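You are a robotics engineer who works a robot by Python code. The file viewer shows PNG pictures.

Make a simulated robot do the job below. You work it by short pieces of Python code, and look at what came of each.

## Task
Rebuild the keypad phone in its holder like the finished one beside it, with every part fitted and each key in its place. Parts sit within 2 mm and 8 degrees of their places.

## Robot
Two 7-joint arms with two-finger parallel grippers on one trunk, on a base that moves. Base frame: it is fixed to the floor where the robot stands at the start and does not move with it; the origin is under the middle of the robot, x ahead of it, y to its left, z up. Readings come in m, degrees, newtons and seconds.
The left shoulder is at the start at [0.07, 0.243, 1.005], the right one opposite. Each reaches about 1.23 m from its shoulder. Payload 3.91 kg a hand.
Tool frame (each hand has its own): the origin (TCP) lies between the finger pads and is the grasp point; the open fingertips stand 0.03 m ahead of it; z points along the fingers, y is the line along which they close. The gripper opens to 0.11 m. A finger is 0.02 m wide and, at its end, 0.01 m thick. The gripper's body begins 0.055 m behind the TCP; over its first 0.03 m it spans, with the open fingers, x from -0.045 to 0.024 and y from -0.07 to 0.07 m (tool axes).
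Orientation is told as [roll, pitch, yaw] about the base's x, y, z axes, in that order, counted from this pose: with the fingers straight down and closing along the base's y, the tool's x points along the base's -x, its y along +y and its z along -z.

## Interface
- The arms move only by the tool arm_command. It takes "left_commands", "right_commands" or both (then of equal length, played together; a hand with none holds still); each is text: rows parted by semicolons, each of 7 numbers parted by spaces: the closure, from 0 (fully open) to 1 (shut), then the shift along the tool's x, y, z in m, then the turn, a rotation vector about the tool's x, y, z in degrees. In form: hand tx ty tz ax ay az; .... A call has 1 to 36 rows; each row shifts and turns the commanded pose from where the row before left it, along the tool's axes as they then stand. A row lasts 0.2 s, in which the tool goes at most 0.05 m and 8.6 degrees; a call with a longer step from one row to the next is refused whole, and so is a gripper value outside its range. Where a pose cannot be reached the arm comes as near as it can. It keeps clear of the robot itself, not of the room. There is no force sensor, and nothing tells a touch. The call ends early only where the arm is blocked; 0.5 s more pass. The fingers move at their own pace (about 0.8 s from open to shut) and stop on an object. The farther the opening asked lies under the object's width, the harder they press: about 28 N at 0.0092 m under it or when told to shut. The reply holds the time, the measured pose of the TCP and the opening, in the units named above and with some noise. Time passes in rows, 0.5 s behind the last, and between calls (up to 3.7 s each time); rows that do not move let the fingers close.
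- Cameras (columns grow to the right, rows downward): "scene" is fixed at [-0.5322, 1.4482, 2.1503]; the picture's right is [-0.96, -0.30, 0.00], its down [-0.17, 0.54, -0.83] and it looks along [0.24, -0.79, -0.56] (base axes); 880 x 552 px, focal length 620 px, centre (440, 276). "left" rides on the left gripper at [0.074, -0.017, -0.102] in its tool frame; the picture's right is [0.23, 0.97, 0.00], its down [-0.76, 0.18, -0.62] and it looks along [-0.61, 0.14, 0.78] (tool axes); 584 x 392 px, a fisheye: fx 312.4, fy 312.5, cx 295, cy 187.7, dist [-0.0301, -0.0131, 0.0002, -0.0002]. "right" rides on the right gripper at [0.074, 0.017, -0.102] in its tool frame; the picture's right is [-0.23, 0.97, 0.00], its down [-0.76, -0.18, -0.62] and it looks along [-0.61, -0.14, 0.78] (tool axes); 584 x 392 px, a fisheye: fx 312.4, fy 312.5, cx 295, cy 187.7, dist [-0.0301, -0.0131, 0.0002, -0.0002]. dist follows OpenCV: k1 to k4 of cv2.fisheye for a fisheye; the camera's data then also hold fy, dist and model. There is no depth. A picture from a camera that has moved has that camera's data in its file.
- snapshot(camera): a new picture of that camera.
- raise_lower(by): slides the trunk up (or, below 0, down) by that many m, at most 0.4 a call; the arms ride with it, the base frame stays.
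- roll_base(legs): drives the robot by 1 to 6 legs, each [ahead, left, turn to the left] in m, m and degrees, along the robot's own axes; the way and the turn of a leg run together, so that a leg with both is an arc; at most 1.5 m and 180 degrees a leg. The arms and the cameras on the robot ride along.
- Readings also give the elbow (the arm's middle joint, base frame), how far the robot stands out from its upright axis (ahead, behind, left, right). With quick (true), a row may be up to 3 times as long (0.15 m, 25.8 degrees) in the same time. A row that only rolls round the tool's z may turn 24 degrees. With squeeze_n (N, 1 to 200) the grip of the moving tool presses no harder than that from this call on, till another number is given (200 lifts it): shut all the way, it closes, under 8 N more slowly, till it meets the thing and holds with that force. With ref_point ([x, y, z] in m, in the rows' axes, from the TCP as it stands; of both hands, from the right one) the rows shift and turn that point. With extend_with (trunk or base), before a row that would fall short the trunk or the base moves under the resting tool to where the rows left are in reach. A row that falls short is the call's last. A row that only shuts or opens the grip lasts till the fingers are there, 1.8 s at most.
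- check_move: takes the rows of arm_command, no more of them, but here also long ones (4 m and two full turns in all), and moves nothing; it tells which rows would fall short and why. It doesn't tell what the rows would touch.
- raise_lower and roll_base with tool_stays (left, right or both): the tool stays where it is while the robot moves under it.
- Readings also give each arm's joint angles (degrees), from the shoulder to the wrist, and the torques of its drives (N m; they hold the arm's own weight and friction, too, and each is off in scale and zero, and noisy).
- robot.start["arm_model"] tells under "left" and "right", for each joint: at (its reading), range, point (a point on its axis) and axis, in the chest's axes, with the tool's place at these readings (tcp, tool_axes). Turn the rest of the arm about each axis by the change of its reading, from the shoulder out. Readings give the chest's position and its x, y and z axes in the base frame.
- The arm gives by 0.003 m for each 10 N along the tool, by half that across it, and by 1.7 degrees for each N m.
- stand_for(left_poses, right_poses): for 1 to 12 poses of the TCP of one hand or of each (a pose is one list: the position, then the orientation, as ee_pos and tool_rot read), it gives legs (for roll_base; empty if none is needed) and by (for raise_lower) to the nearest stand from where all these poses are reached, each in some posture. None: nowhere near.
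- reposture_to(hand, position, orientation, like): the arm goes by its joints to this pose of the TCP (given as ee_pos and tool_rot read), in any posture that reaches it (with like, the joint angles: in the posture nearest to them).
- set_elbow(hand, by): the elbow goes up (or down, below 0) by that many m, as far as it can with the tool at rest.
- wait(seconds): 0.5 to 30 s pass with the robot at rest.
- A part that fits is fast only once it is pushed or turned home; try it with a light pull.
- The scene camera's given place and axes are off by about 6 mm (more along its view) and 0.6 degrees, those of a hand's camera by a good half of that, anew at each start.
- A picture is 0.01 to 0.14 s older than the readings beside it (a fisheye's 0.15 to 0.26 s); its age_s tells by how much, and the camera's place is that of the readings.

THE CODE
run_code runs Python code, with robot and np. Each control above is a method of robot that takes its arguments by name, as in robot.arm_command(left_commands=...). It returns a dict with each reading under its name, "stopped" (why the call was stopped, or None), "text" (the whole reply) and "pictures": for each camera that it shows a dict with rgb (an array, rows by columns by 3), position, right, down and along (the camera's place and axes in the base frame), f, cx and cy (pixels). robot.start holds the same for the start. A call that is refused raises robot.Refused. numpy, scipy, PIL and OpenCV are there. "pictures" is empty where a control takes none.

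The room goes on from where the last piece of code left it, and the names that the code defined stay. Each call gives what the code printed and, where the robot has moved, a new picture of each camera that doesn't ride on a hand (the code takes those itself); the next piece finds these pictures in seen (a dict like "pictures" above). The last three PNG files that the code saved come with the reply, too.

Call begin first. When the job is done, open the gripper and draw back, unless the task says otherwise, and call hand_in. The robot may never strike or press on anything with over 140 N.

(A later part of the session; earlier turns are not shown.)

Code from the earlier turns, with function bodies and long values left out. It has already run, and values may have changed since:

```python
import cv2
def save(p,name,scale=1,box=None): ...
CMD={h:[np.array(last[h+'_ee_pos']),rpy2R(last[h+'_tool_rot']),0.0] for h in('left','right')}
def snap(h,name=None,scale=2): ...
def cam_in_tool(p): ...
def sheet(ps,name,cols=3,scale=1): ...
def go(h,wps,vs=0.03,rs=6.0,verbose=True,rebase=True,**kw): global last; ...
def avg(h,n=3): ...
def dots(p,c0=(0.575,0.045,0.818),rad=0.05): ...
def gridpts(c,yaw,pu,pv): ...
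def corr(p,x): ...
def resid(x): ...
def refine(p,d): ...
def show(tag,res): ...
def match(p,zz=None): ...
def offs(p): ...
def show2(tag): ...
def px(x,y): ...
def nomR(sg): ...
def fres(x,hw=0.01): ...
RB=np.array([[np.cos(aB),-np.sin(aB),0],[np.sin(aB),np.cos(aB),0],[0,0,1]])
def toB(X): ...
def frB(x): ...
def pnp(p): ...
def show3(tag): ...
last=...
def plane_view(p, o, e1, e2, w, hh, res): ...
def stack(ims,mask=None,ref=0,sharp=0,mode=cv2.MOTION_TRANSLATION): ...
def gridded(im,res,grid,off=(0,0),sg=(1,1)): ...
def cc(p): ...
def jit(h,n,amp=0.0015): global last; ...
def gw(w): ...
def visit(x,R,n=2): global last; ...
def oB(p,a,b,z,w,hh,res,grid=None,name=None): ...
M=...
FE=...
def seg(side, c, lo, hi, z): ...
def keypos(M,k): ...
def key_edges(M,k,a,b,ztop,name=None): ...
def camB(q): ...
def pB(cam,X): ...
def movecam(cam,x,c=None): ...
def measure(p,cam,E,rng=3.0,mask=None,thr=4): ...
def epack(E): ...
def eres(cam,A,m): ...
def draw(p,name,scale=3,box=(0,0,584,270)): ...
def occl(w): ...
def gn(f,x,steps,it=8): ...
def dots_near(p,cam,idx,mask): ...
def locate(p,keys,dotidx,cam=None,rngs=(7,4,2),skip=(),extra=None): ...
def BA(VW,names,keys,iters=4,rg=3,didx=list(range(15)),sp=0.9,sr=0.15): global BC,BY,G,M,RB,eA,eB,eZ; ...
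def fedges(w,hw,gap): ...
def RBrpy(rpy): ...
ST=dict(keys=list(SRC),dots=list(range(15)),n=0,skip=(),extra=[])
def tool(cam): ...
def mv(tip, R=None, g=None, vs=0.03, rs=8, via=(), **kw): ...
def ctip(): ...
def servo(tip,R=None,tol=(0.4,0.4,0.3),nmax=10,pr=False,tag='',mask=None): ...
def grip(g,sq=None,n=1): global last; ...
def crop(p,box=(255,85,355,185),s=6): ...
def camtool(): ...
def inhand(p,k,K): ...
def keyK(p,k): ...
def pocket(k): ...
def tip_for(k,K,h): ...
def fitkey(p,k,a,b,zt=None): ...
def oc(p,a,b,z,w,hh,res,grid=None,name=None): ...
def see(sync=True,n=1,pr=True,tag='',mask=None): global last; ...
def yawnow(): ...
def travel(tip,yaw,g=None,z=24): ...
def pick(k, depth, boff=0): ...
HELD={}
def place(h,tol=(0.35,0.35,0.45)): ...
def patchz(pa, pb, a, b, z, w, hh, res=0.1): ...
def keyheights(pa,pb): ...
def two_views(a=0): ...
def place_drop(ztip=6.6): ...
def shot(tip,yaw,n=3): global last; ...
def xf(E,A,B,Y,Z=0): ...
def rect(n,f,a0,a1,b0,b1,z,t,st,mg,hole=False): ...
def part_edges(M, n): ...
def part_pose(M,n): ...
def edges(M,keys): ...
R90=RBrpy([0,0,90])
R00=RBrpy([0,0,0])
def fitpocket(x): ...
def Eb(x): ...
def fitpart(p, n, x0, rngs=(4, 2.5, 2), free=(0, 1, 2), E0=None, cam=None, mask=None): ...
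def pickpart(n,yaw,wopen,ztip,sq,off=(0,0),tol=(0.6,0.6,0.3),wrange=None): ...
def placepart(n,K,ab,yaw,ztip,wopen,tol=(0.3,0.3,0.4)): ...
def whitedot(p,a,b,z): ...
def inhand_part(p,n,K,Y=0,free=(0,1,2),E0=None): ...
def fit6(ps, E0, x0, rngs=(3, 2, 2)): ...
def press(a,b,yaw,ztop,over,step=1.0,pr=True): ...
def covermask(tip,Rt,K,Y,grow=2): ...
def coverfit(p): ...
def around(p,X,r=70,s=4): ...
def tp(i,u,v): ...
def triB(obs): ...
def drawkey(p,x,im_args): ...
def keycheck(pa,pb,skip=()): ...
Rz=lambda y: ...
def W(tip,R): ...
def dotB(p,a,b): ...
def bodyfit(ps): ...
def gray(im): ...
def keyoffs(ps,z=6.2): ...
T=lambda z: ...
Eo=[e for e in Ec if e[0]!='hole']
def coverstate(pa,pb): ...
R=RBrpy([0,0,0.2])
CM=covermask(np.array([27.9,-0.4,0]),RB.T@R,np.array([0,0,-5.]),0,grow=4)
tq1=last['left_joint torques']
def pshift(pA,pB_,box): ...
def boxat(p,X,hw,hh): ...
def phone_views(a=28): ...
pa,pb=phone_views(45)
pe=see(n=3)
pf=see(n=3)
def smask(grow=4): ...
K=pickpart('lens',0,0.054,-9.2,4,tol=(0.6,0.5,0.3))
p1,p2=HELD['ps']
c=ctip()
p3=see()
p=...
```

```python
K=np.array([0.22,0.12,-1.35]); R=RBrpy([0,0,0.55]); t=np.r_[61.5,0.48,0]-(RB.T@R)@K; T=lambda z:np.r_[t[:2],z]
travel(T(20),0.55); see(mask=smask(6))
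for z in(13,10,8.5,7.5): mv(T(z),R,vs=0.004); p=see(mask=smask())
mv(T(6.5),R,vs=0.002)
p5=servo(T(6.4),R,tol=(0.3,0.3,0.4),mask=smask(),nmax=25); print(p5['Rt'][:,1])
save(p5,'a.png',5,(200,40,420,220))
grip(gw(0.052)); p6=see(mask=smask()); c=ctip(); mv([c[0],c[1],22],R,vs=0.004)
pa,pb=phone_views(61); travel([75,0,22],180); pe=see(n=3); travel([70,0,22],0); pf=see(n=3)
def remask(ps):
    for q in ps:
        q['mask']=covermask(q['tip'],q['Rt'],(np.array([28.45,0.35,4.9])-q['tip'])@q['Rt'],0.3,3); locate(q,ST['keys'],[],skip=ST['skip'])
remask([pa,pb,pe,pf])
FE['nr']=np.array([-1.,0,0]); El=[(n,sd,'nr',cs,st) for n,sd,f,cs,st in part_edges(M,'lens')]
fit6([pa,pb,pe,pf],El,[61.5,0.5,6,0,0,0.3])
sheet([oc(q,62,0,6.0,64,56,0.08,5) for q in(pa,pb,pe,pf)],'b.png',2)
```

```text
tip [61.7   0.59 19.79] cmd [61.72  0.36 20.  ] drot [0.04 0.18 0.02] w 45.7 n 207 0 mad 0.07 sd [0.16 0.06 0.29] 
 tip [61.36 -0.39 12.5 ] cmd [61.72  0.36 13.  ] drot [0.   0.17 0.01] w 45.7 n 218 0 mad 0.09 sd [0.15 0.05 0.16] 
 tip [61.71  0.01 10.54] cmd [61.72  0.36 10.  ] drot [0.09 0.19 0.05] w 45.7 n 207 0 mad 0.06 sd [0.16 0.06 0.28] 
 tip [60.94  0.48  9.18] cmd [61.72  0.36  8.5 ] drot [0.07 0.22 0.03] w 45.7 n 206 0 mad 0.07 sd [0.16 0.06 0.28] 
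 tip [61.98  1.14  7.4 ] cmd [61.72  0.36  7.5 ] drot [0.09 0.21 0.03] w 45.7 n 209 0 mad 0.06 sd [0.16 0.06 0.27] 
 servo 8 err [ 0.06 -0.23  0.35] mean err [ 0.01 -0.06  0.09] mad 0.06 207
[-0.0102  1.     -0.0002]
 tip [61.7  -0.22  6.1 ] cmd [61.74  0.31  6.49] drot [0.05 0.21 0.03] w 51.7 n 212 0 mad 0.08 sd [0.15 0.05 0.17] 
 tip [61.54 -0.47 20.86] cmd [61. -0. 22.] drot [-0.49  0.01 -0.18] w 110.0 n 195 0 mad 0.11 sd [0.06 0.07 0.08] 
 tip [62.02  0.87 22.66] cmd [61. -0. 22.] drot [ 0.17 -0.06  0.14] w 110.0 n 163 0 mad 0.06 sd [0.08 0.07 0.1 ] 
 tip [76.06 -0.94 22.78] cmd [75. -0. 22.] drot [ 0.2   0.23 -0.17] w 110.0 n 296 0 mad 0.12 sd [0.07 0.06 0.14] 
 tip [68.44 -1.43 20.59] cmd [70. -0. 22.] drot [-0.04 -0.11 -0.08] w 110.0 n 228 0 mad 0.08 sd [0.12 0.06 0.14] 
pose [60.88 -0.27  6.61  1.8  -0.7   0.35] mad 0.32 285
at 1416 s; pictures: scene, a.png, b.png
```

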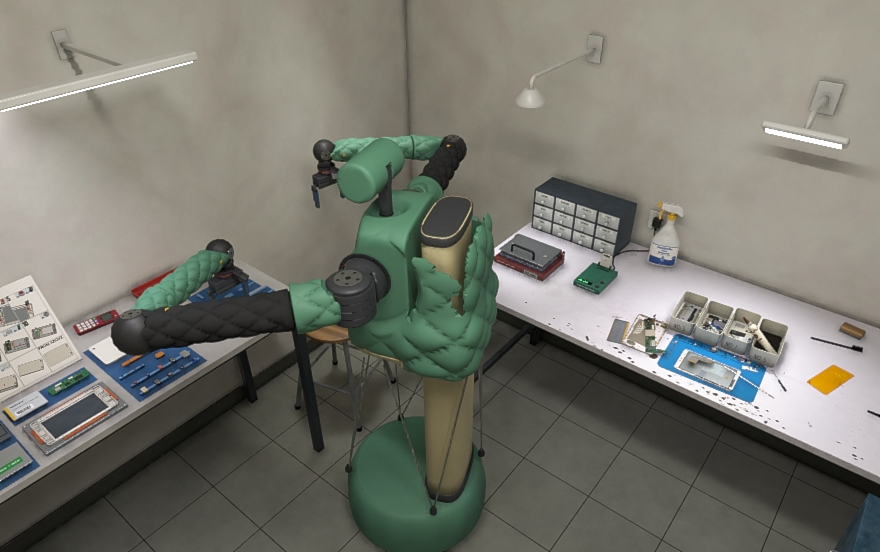

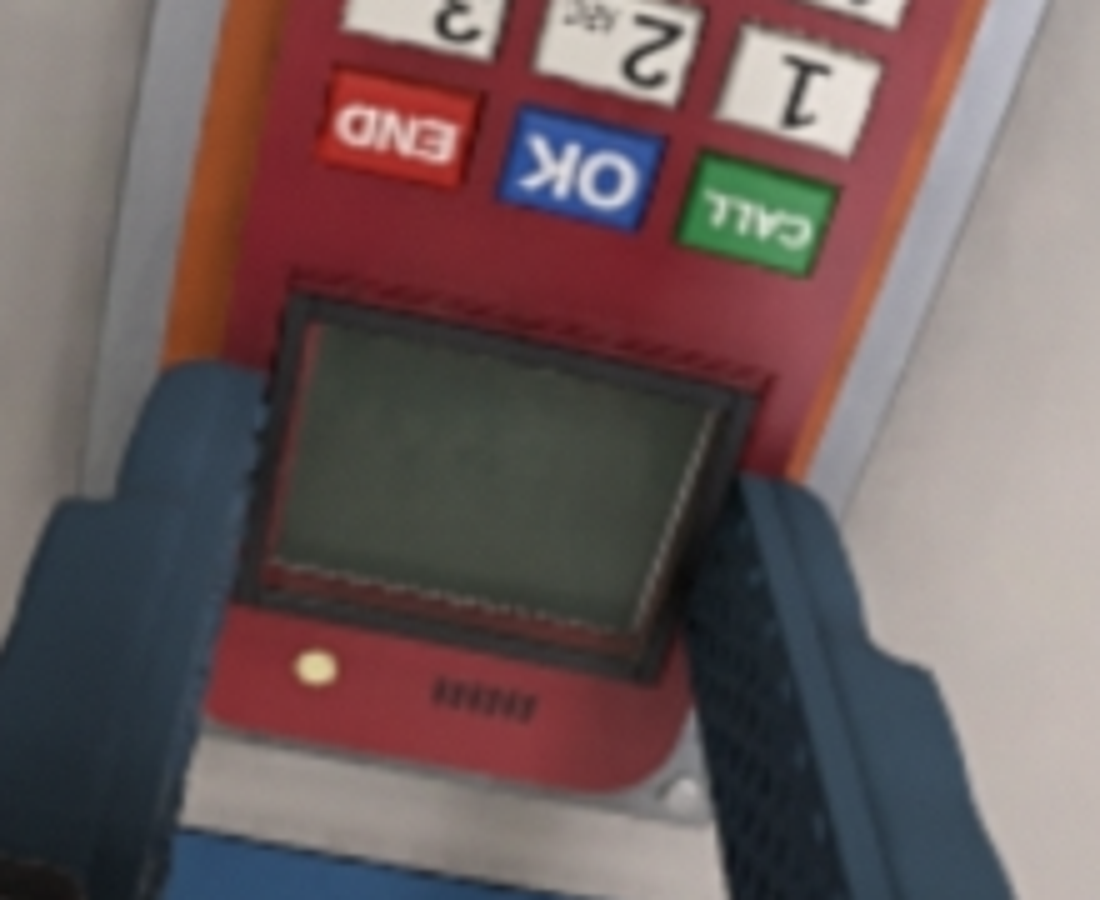

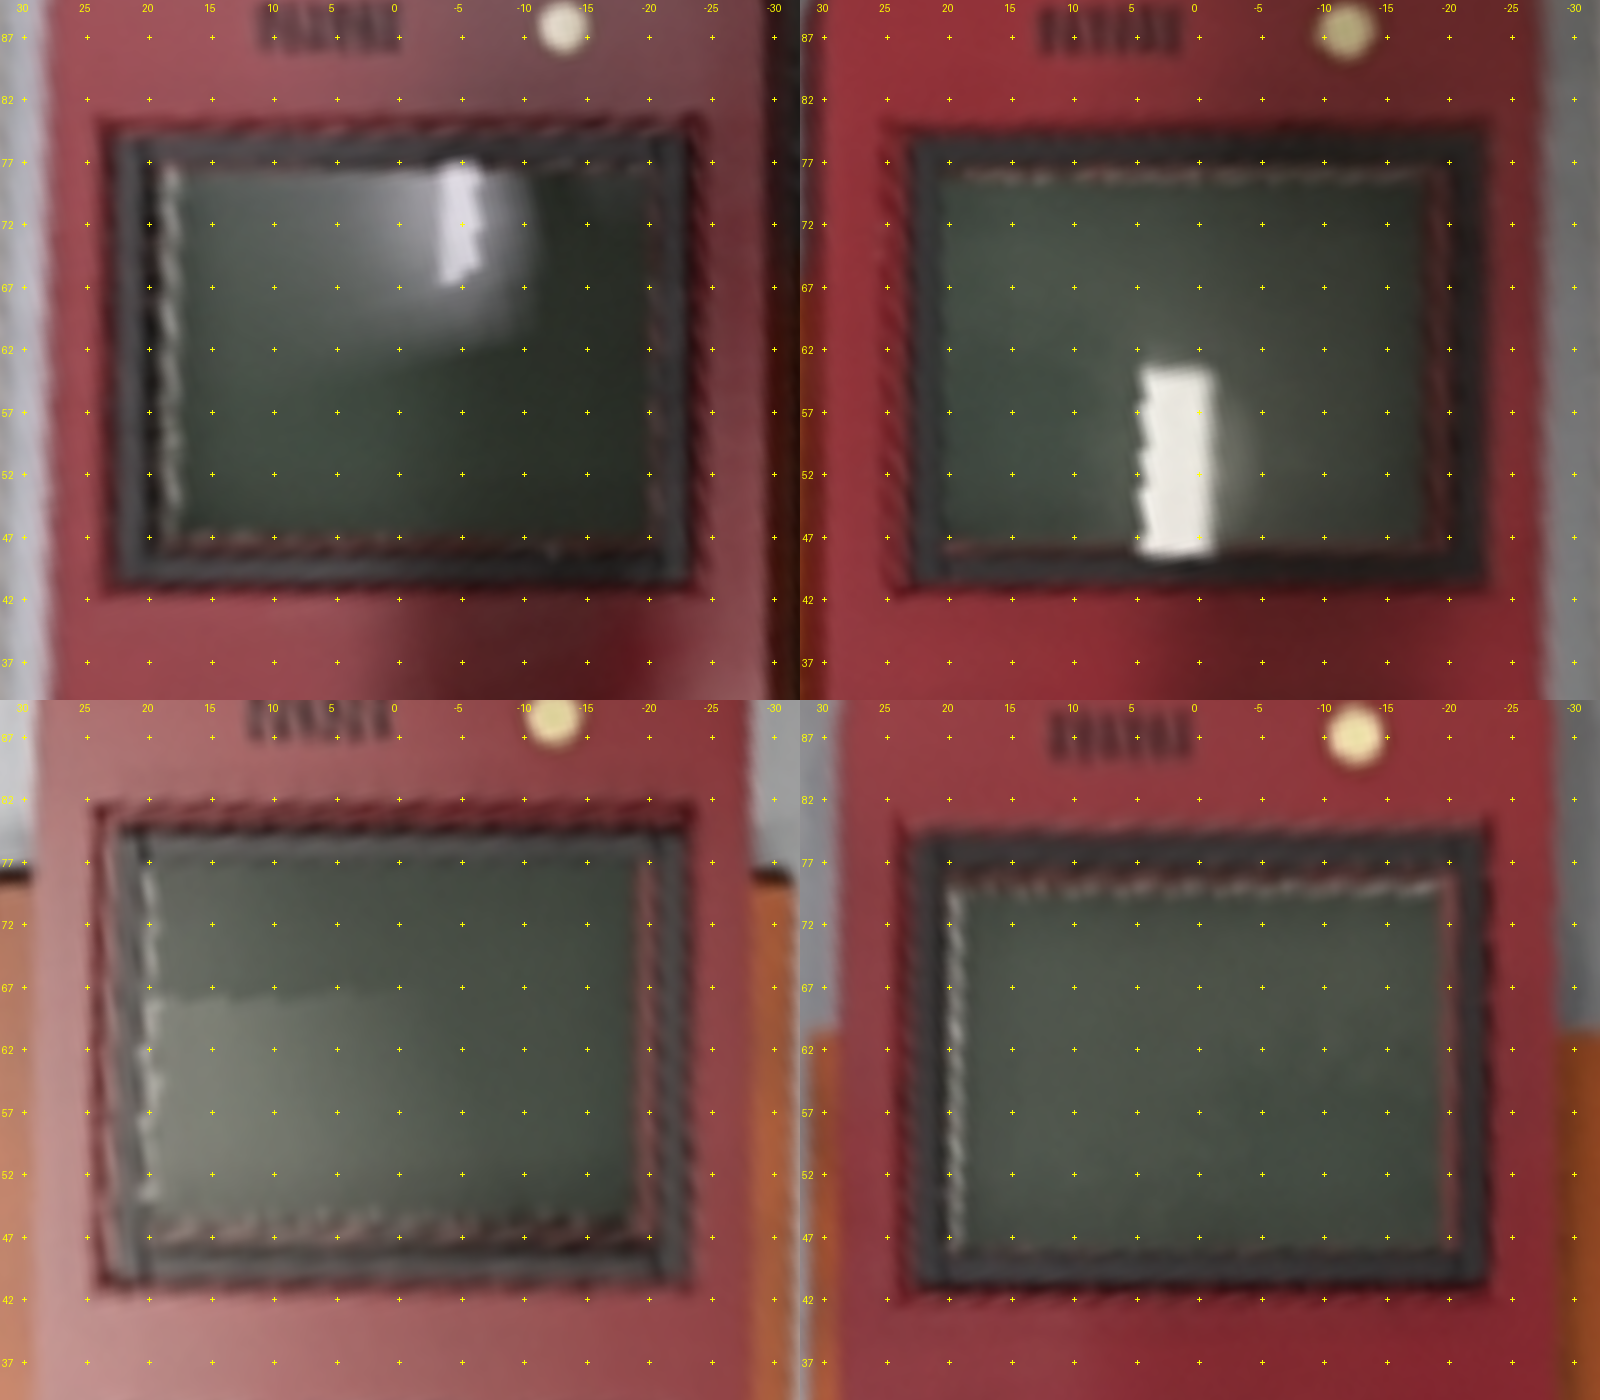

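```python
travel([61.4,0,20],90); grip(1.0,20); see(mask=smask())
for z in(12,9,7.8): mv([61.4,0,z],R90,vs=0.004); see(mask=smask(),pr=False)
for z in(6.5,5.5,4.5,3.5,2.5,1.5):
    mv([61.4,0,z],R90,vs=0.001); p=see(mask=smask(),sync=False)
last=robot.wait(seconds=1.5)
mv([61.4,0,7],R90,vs=0.001); mv([61.4,0,22],R90,vs=0.004)
pa,pb=phone_views(61); travel([75,0,22],180); pe=see(n=3); travel([70,0,22],0); pf=see(n=3); remask([pa,pb,pe,pf])
fit6([pa,pb,pe,pf],El,[61.5,0.5,6,0,0,0.3]); fit6([pa,pb,pe,pf],[e for e in Eo if e[0]=='cover'],[28.4,0.3,4.7,0,0,0.3])
sheet([oc(q,62,0,6.0,64,56,0.08,5) for q in(pa,pb,pe,pf)],'b.png',2)
```

```text
tip [61.14  1.19 20.42] cmd [61.4 -0.  20. ] drot [-0.04 -0.25  0.1 ] w 0.2 n 145 0 mad 0.07 sd [0.07 0.08 0.12] 
 tip [60.99  0.77  6.12] cmd [61.4 -0.   6.5] drot [-0.07 -0.25  0.1 ] w 0.2 n 149 0 mad 0.07 sd [0.06 0.06 0.11] 
 tip [60.87  0.48  6.03] cmd [61.4 -0.   5.5] drot [-0.08 -0.27  0.1 ] w 0.2 n 150 0 mad 0.06 sd [0.06 0.06 0.11] 
 tip [61.21  0.81  5.98] cmd [61.4 -0.   4.5] drot [-0.06 -0.24  0.08] w 0.2 n 150 0 mad 0.07 sd [0.06 0.06 0.11] 
 tip [61.24  0.77  5.92] cmd [61.4 -0.   3.5] drot [-0.06 -0.3   0.09] w 0.2 n 151 0 mad 0.06 sd [0.06 0.06 0.11] 
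 tip [61.42  0.59  5.9 ] cmd [61.4 -0.   2.5] drot [ 0.09 -0.15  0.06] w 0.2 n 151 0 mad 0.07 sd [0.06 0.06 0.11] 
 tip [61.45  0.51  5.79] cmd [61.4 -0.   1.5] drot [ 0.15 -0.12  0.04] w 0.2 n 151 0 mad 0.07 sd [0.06 0.06 0.11] 
 tip [61.42  0.04 22.57] cmd [61. -0. 22.] drot [ 0.12 -0.02 -0.4 ] w 109.9 n 192 0 mad 0.08 sd [0.07 0.07 0.08] 
 tip [60.28  1.42 21.78] cmd [61. -0. 22.] drot [ 0.06 -0.06 -0.12] w 109.9 n 153 0 mad 0.09 sd [0.08 0.07 0.11] 
 tip [76.99 -0.79 21.94] cmd [75. -0. 22.] drot [ 0.29  0.3  -0.2 ] w 109.9 n 293 0 mad 0.12 sd [0.07 0.06 0.15] 
 tip [68.1   1.   21.56] cmd [70. -0. 22.] drot [-0.22 -0.14 -0.03] w 109.9 n 227 0 mad 0.09 sd [0.12 0.06 0.15] 
pose [61.04 -0.01  6.53 -0.25 -0.34  0.3 ] mad 0.38 293
pose [28.45 -0.74  4.59  0.42 -0.14  0.37] mad 0.15 152
at 1454 s; pictures: scene, b.png
```

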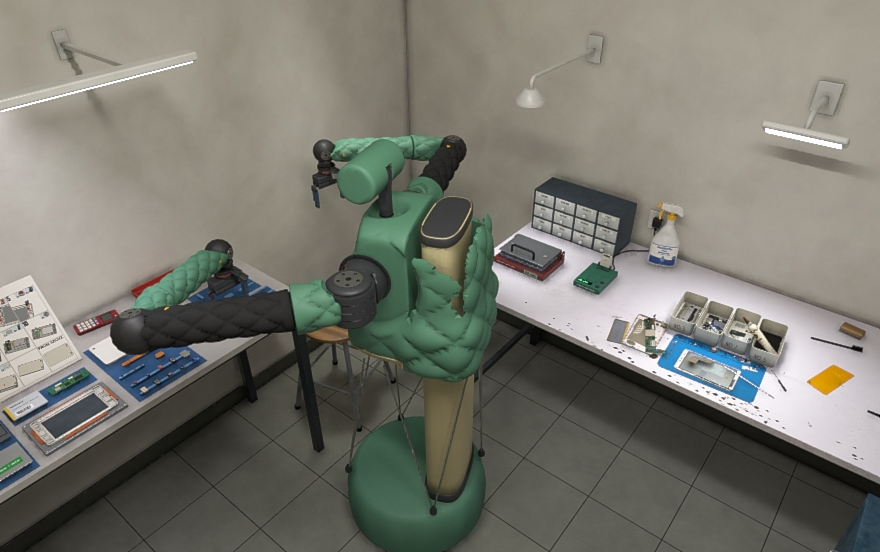

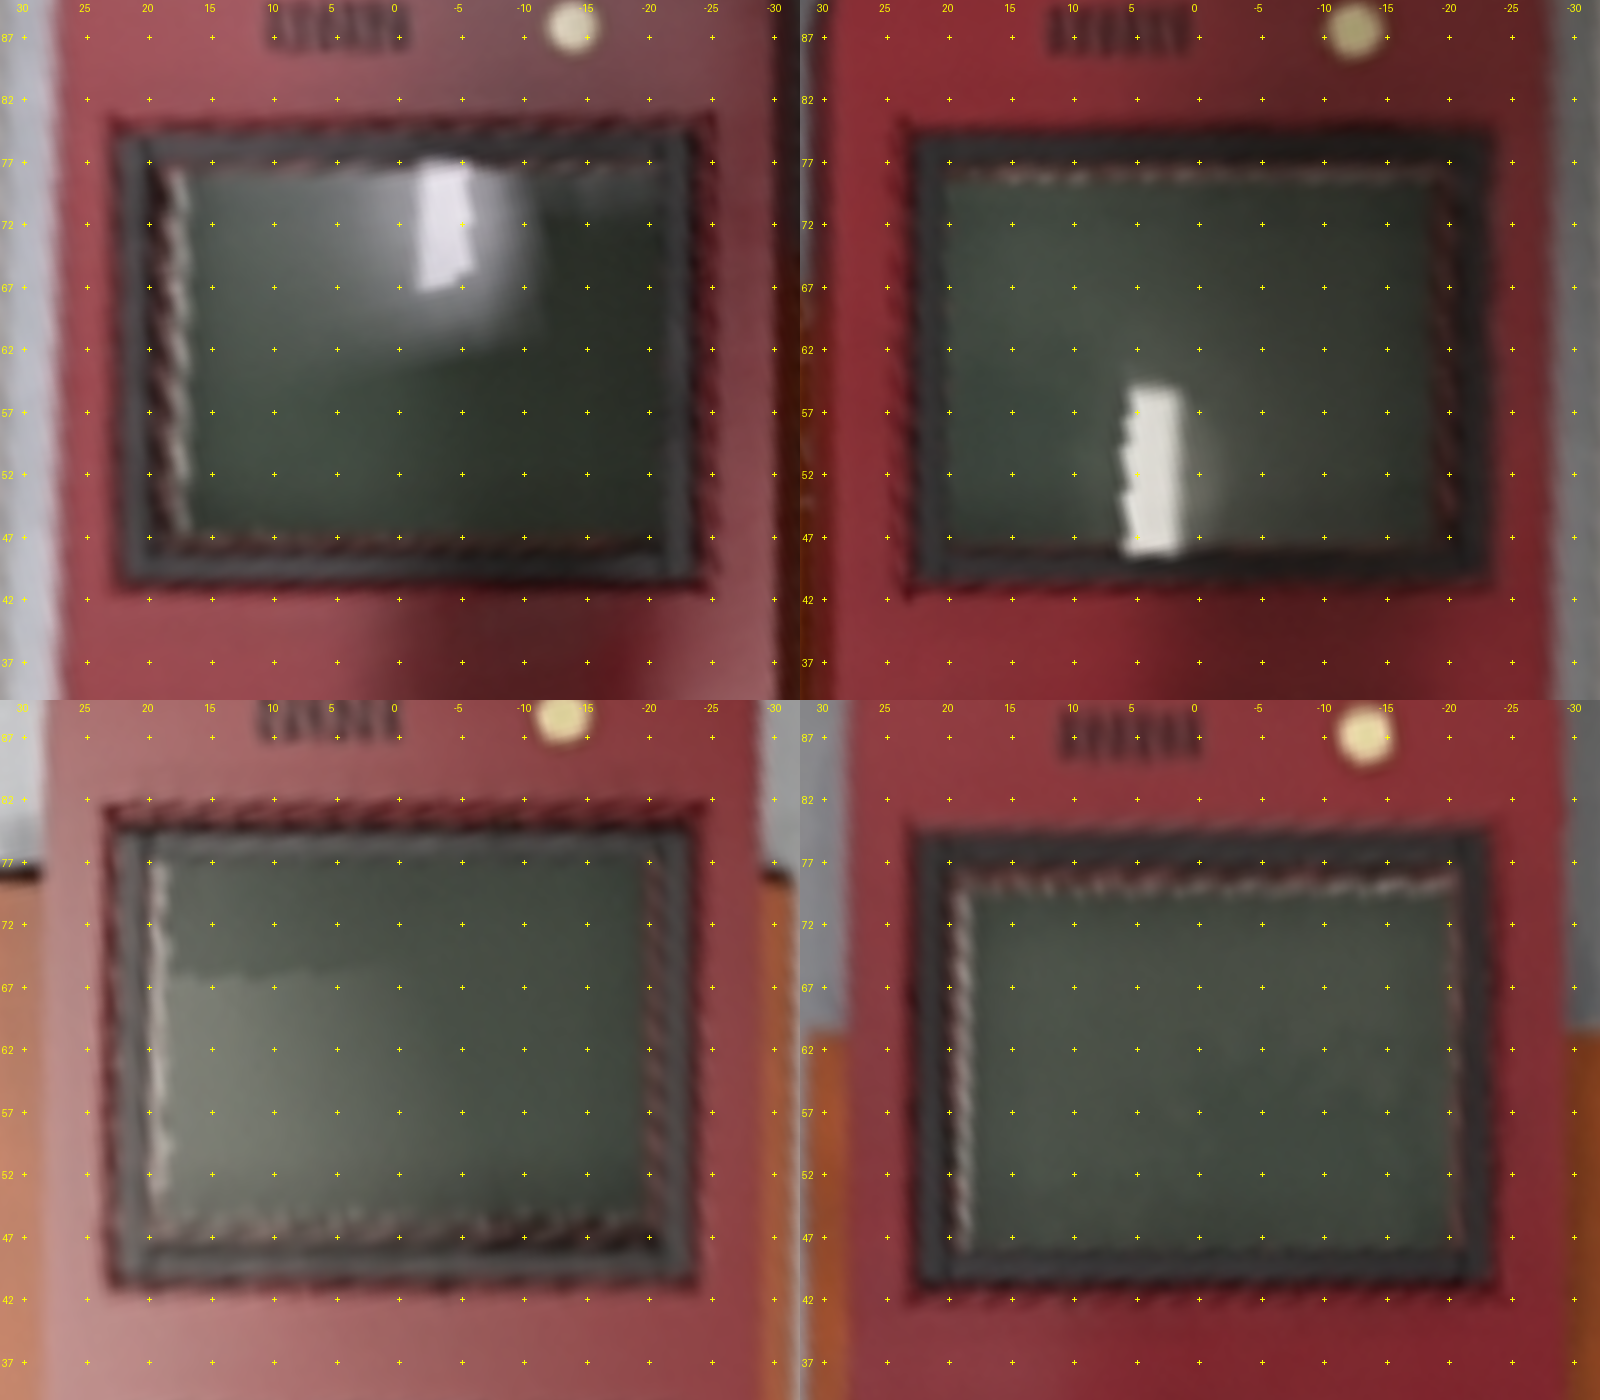

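```python
r = travel([28,0,45],90,0.0)
p = see(mask=smask())
import inspect
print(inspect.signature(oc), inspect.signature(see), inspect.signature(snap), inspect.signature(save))
oc(p,28,0,5.5,76,156,0.15,name='a.png')
from PIL import Image
Image.fromarray(np.asarray(p['rgb']).astype('uint8')).resize((1168,784),Image.LANCZOS).save('b.png')
```

```text
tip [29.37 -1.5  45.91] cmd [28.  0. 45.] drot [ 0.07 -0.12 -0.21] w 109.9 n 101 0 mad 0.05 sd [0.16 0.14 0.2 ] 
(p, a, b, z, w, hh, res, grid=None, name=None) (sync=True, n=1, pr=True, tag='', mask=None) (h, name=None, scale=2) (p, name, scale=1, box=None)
at 1458 s; pictures: scene, a.png, b.png
```

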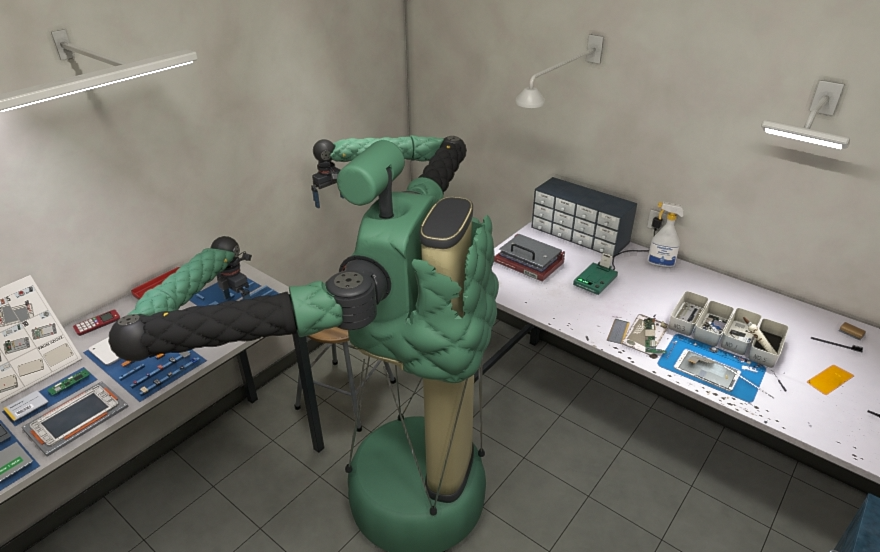

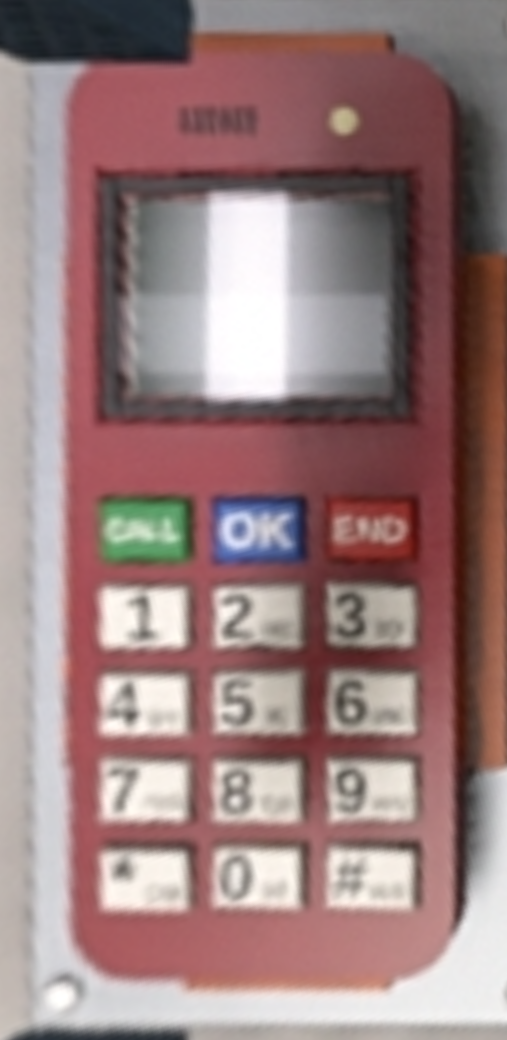

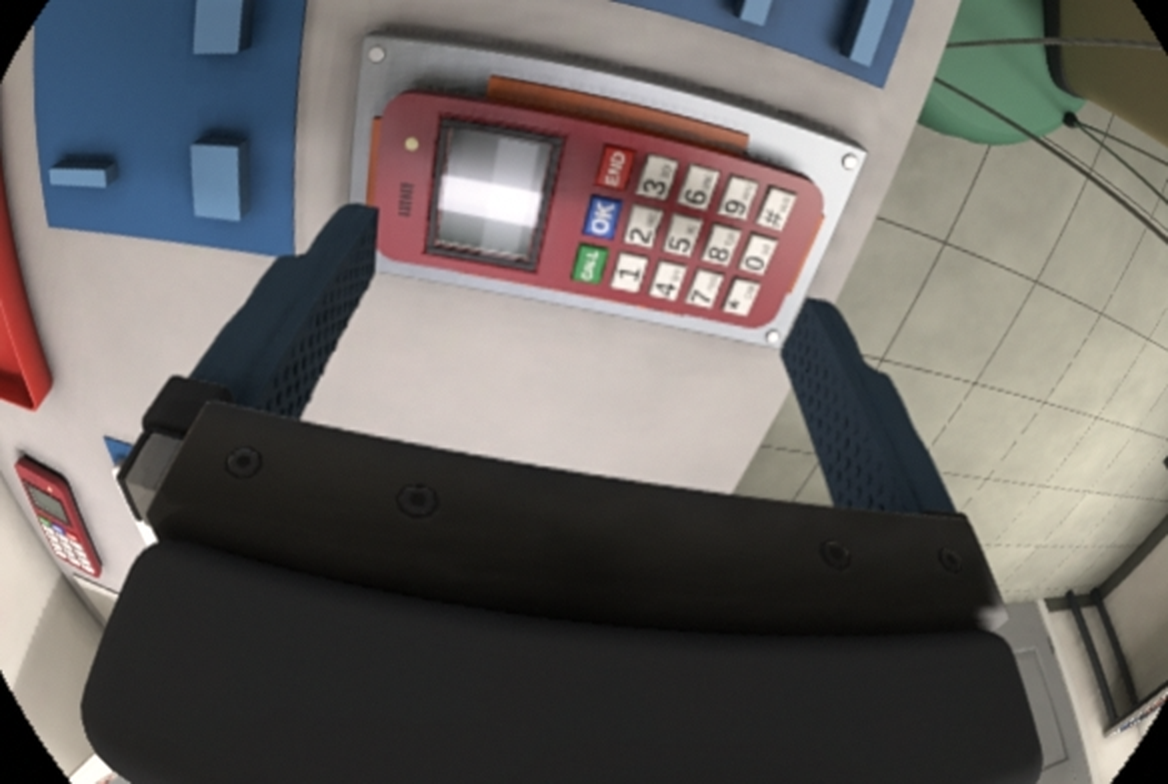

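```python
mv([28,0,170],None,0.0)
p = snap('left', name='a.png')
r = go('left',[([0.62,0.25,1.08],None)])
p = snap('left', name='b.png')
r = robot.wait(seconds=1.0)
print(r['text'])
```

```text
left pos [0.6219 0.2549 1.0792] rot [-0.1, 0.0, 67.2] w 0.1099 err mm [ 1.9  4.9 -0.8] deg [-0.09  0.04  0.  ] j7 -47.8 t 1461.0
clock: 1462.0
left_ee_pos: [0.6222, 0.2544, 1.0789]
left_tool_rot: [-0.1, -0.1, 67.2]
left_width: 0.1099
left_joint angles: [100.6, 59.4, -88.0, 123.8, -79.7, 96.0, -47.8]
left_joint torques: [33.88, -1.86, 16.29, -0.34, -0.23, 0.2, 0.08]
left_elbow: [0.373, 0.6887, 1.2101]
right_ee_pos: [0.5189, -0.5491, 1.0017]
right_tool_rot: [0.1, -0.3, -30.2]
right_width: 0.11
right_joint angles: [95.9, 93.8, -90.5, 126.3, -87.6, 94.1, -117.3]
right_joint torques: [15.51, -3.71, 18.02, 0.27, 0.13, -0.11, -0.04]
right_elbow: [0.0746, -0.7854, 1.1564]
trunk travel left (down, up): [-0.6, 0.34]
robot x, y, heading: [-0.0012, -0.0023, -0.3]
stands out: [0.691, 0.27, 0.768, 0.868]
chest position: [0.0075, -0.001, 1.1542]
chest axes: [[1.0, 0.0, -0.0064], [0.0, 1.0, 0.0015], [0.0064, -0.0015, 1.0]]
at 1462 s; pictures: scene, a.png, b.png
```

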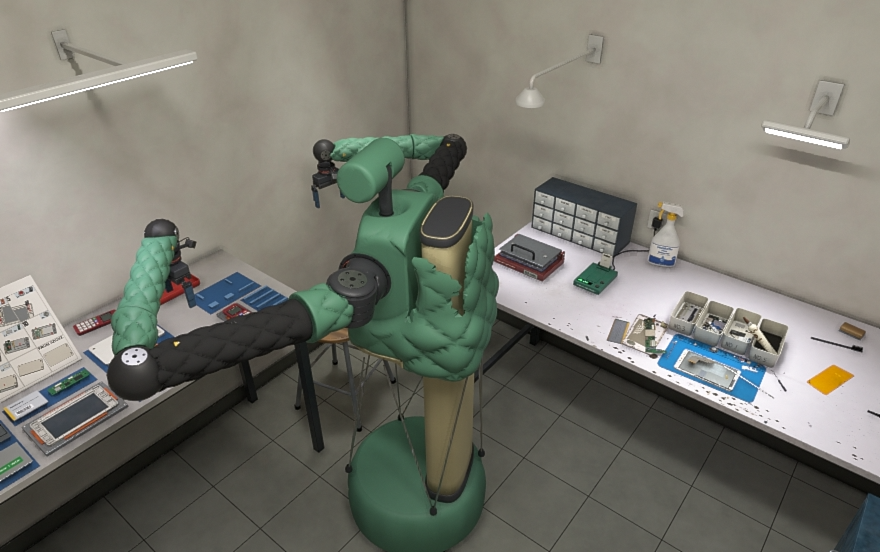

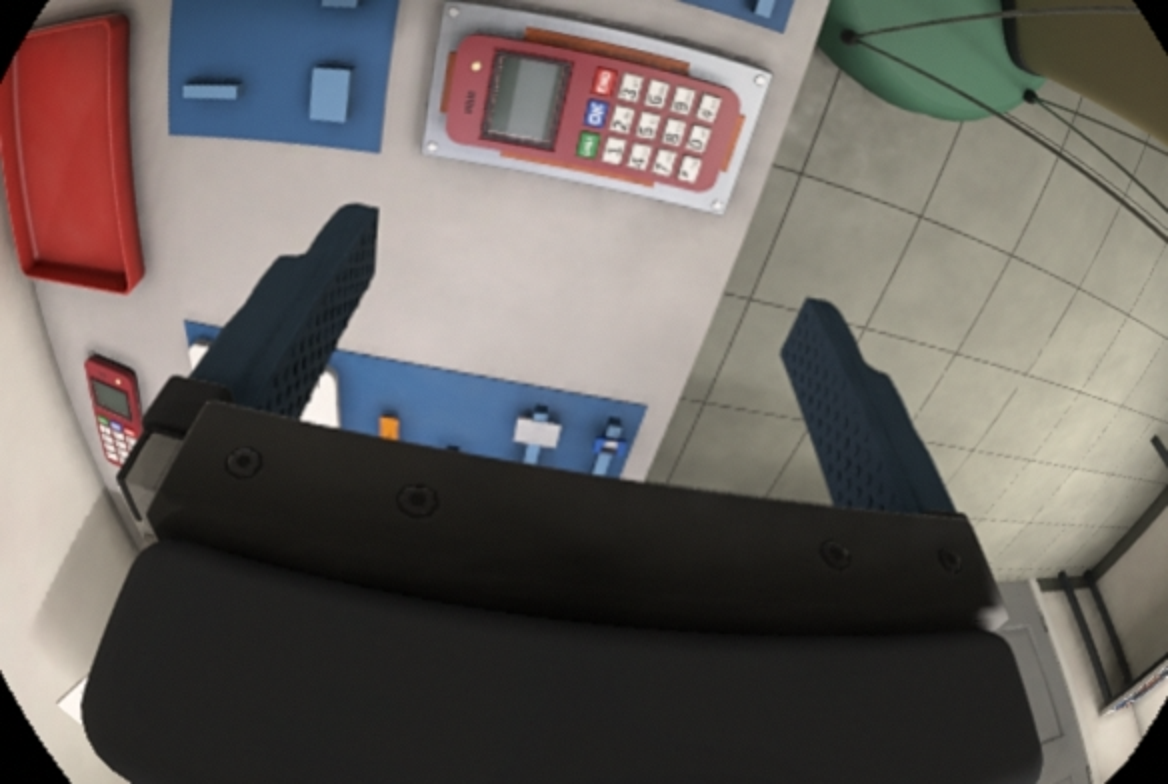

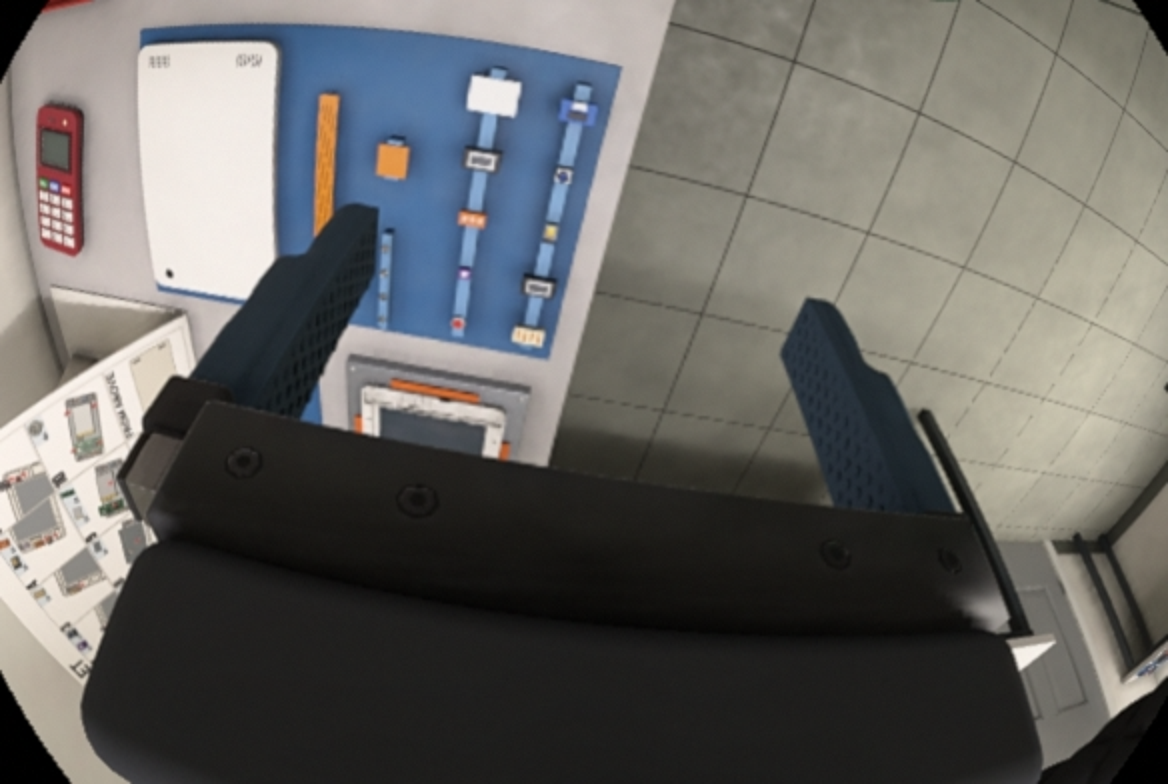

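Request:
hand_in()

```text
Handed in.
```

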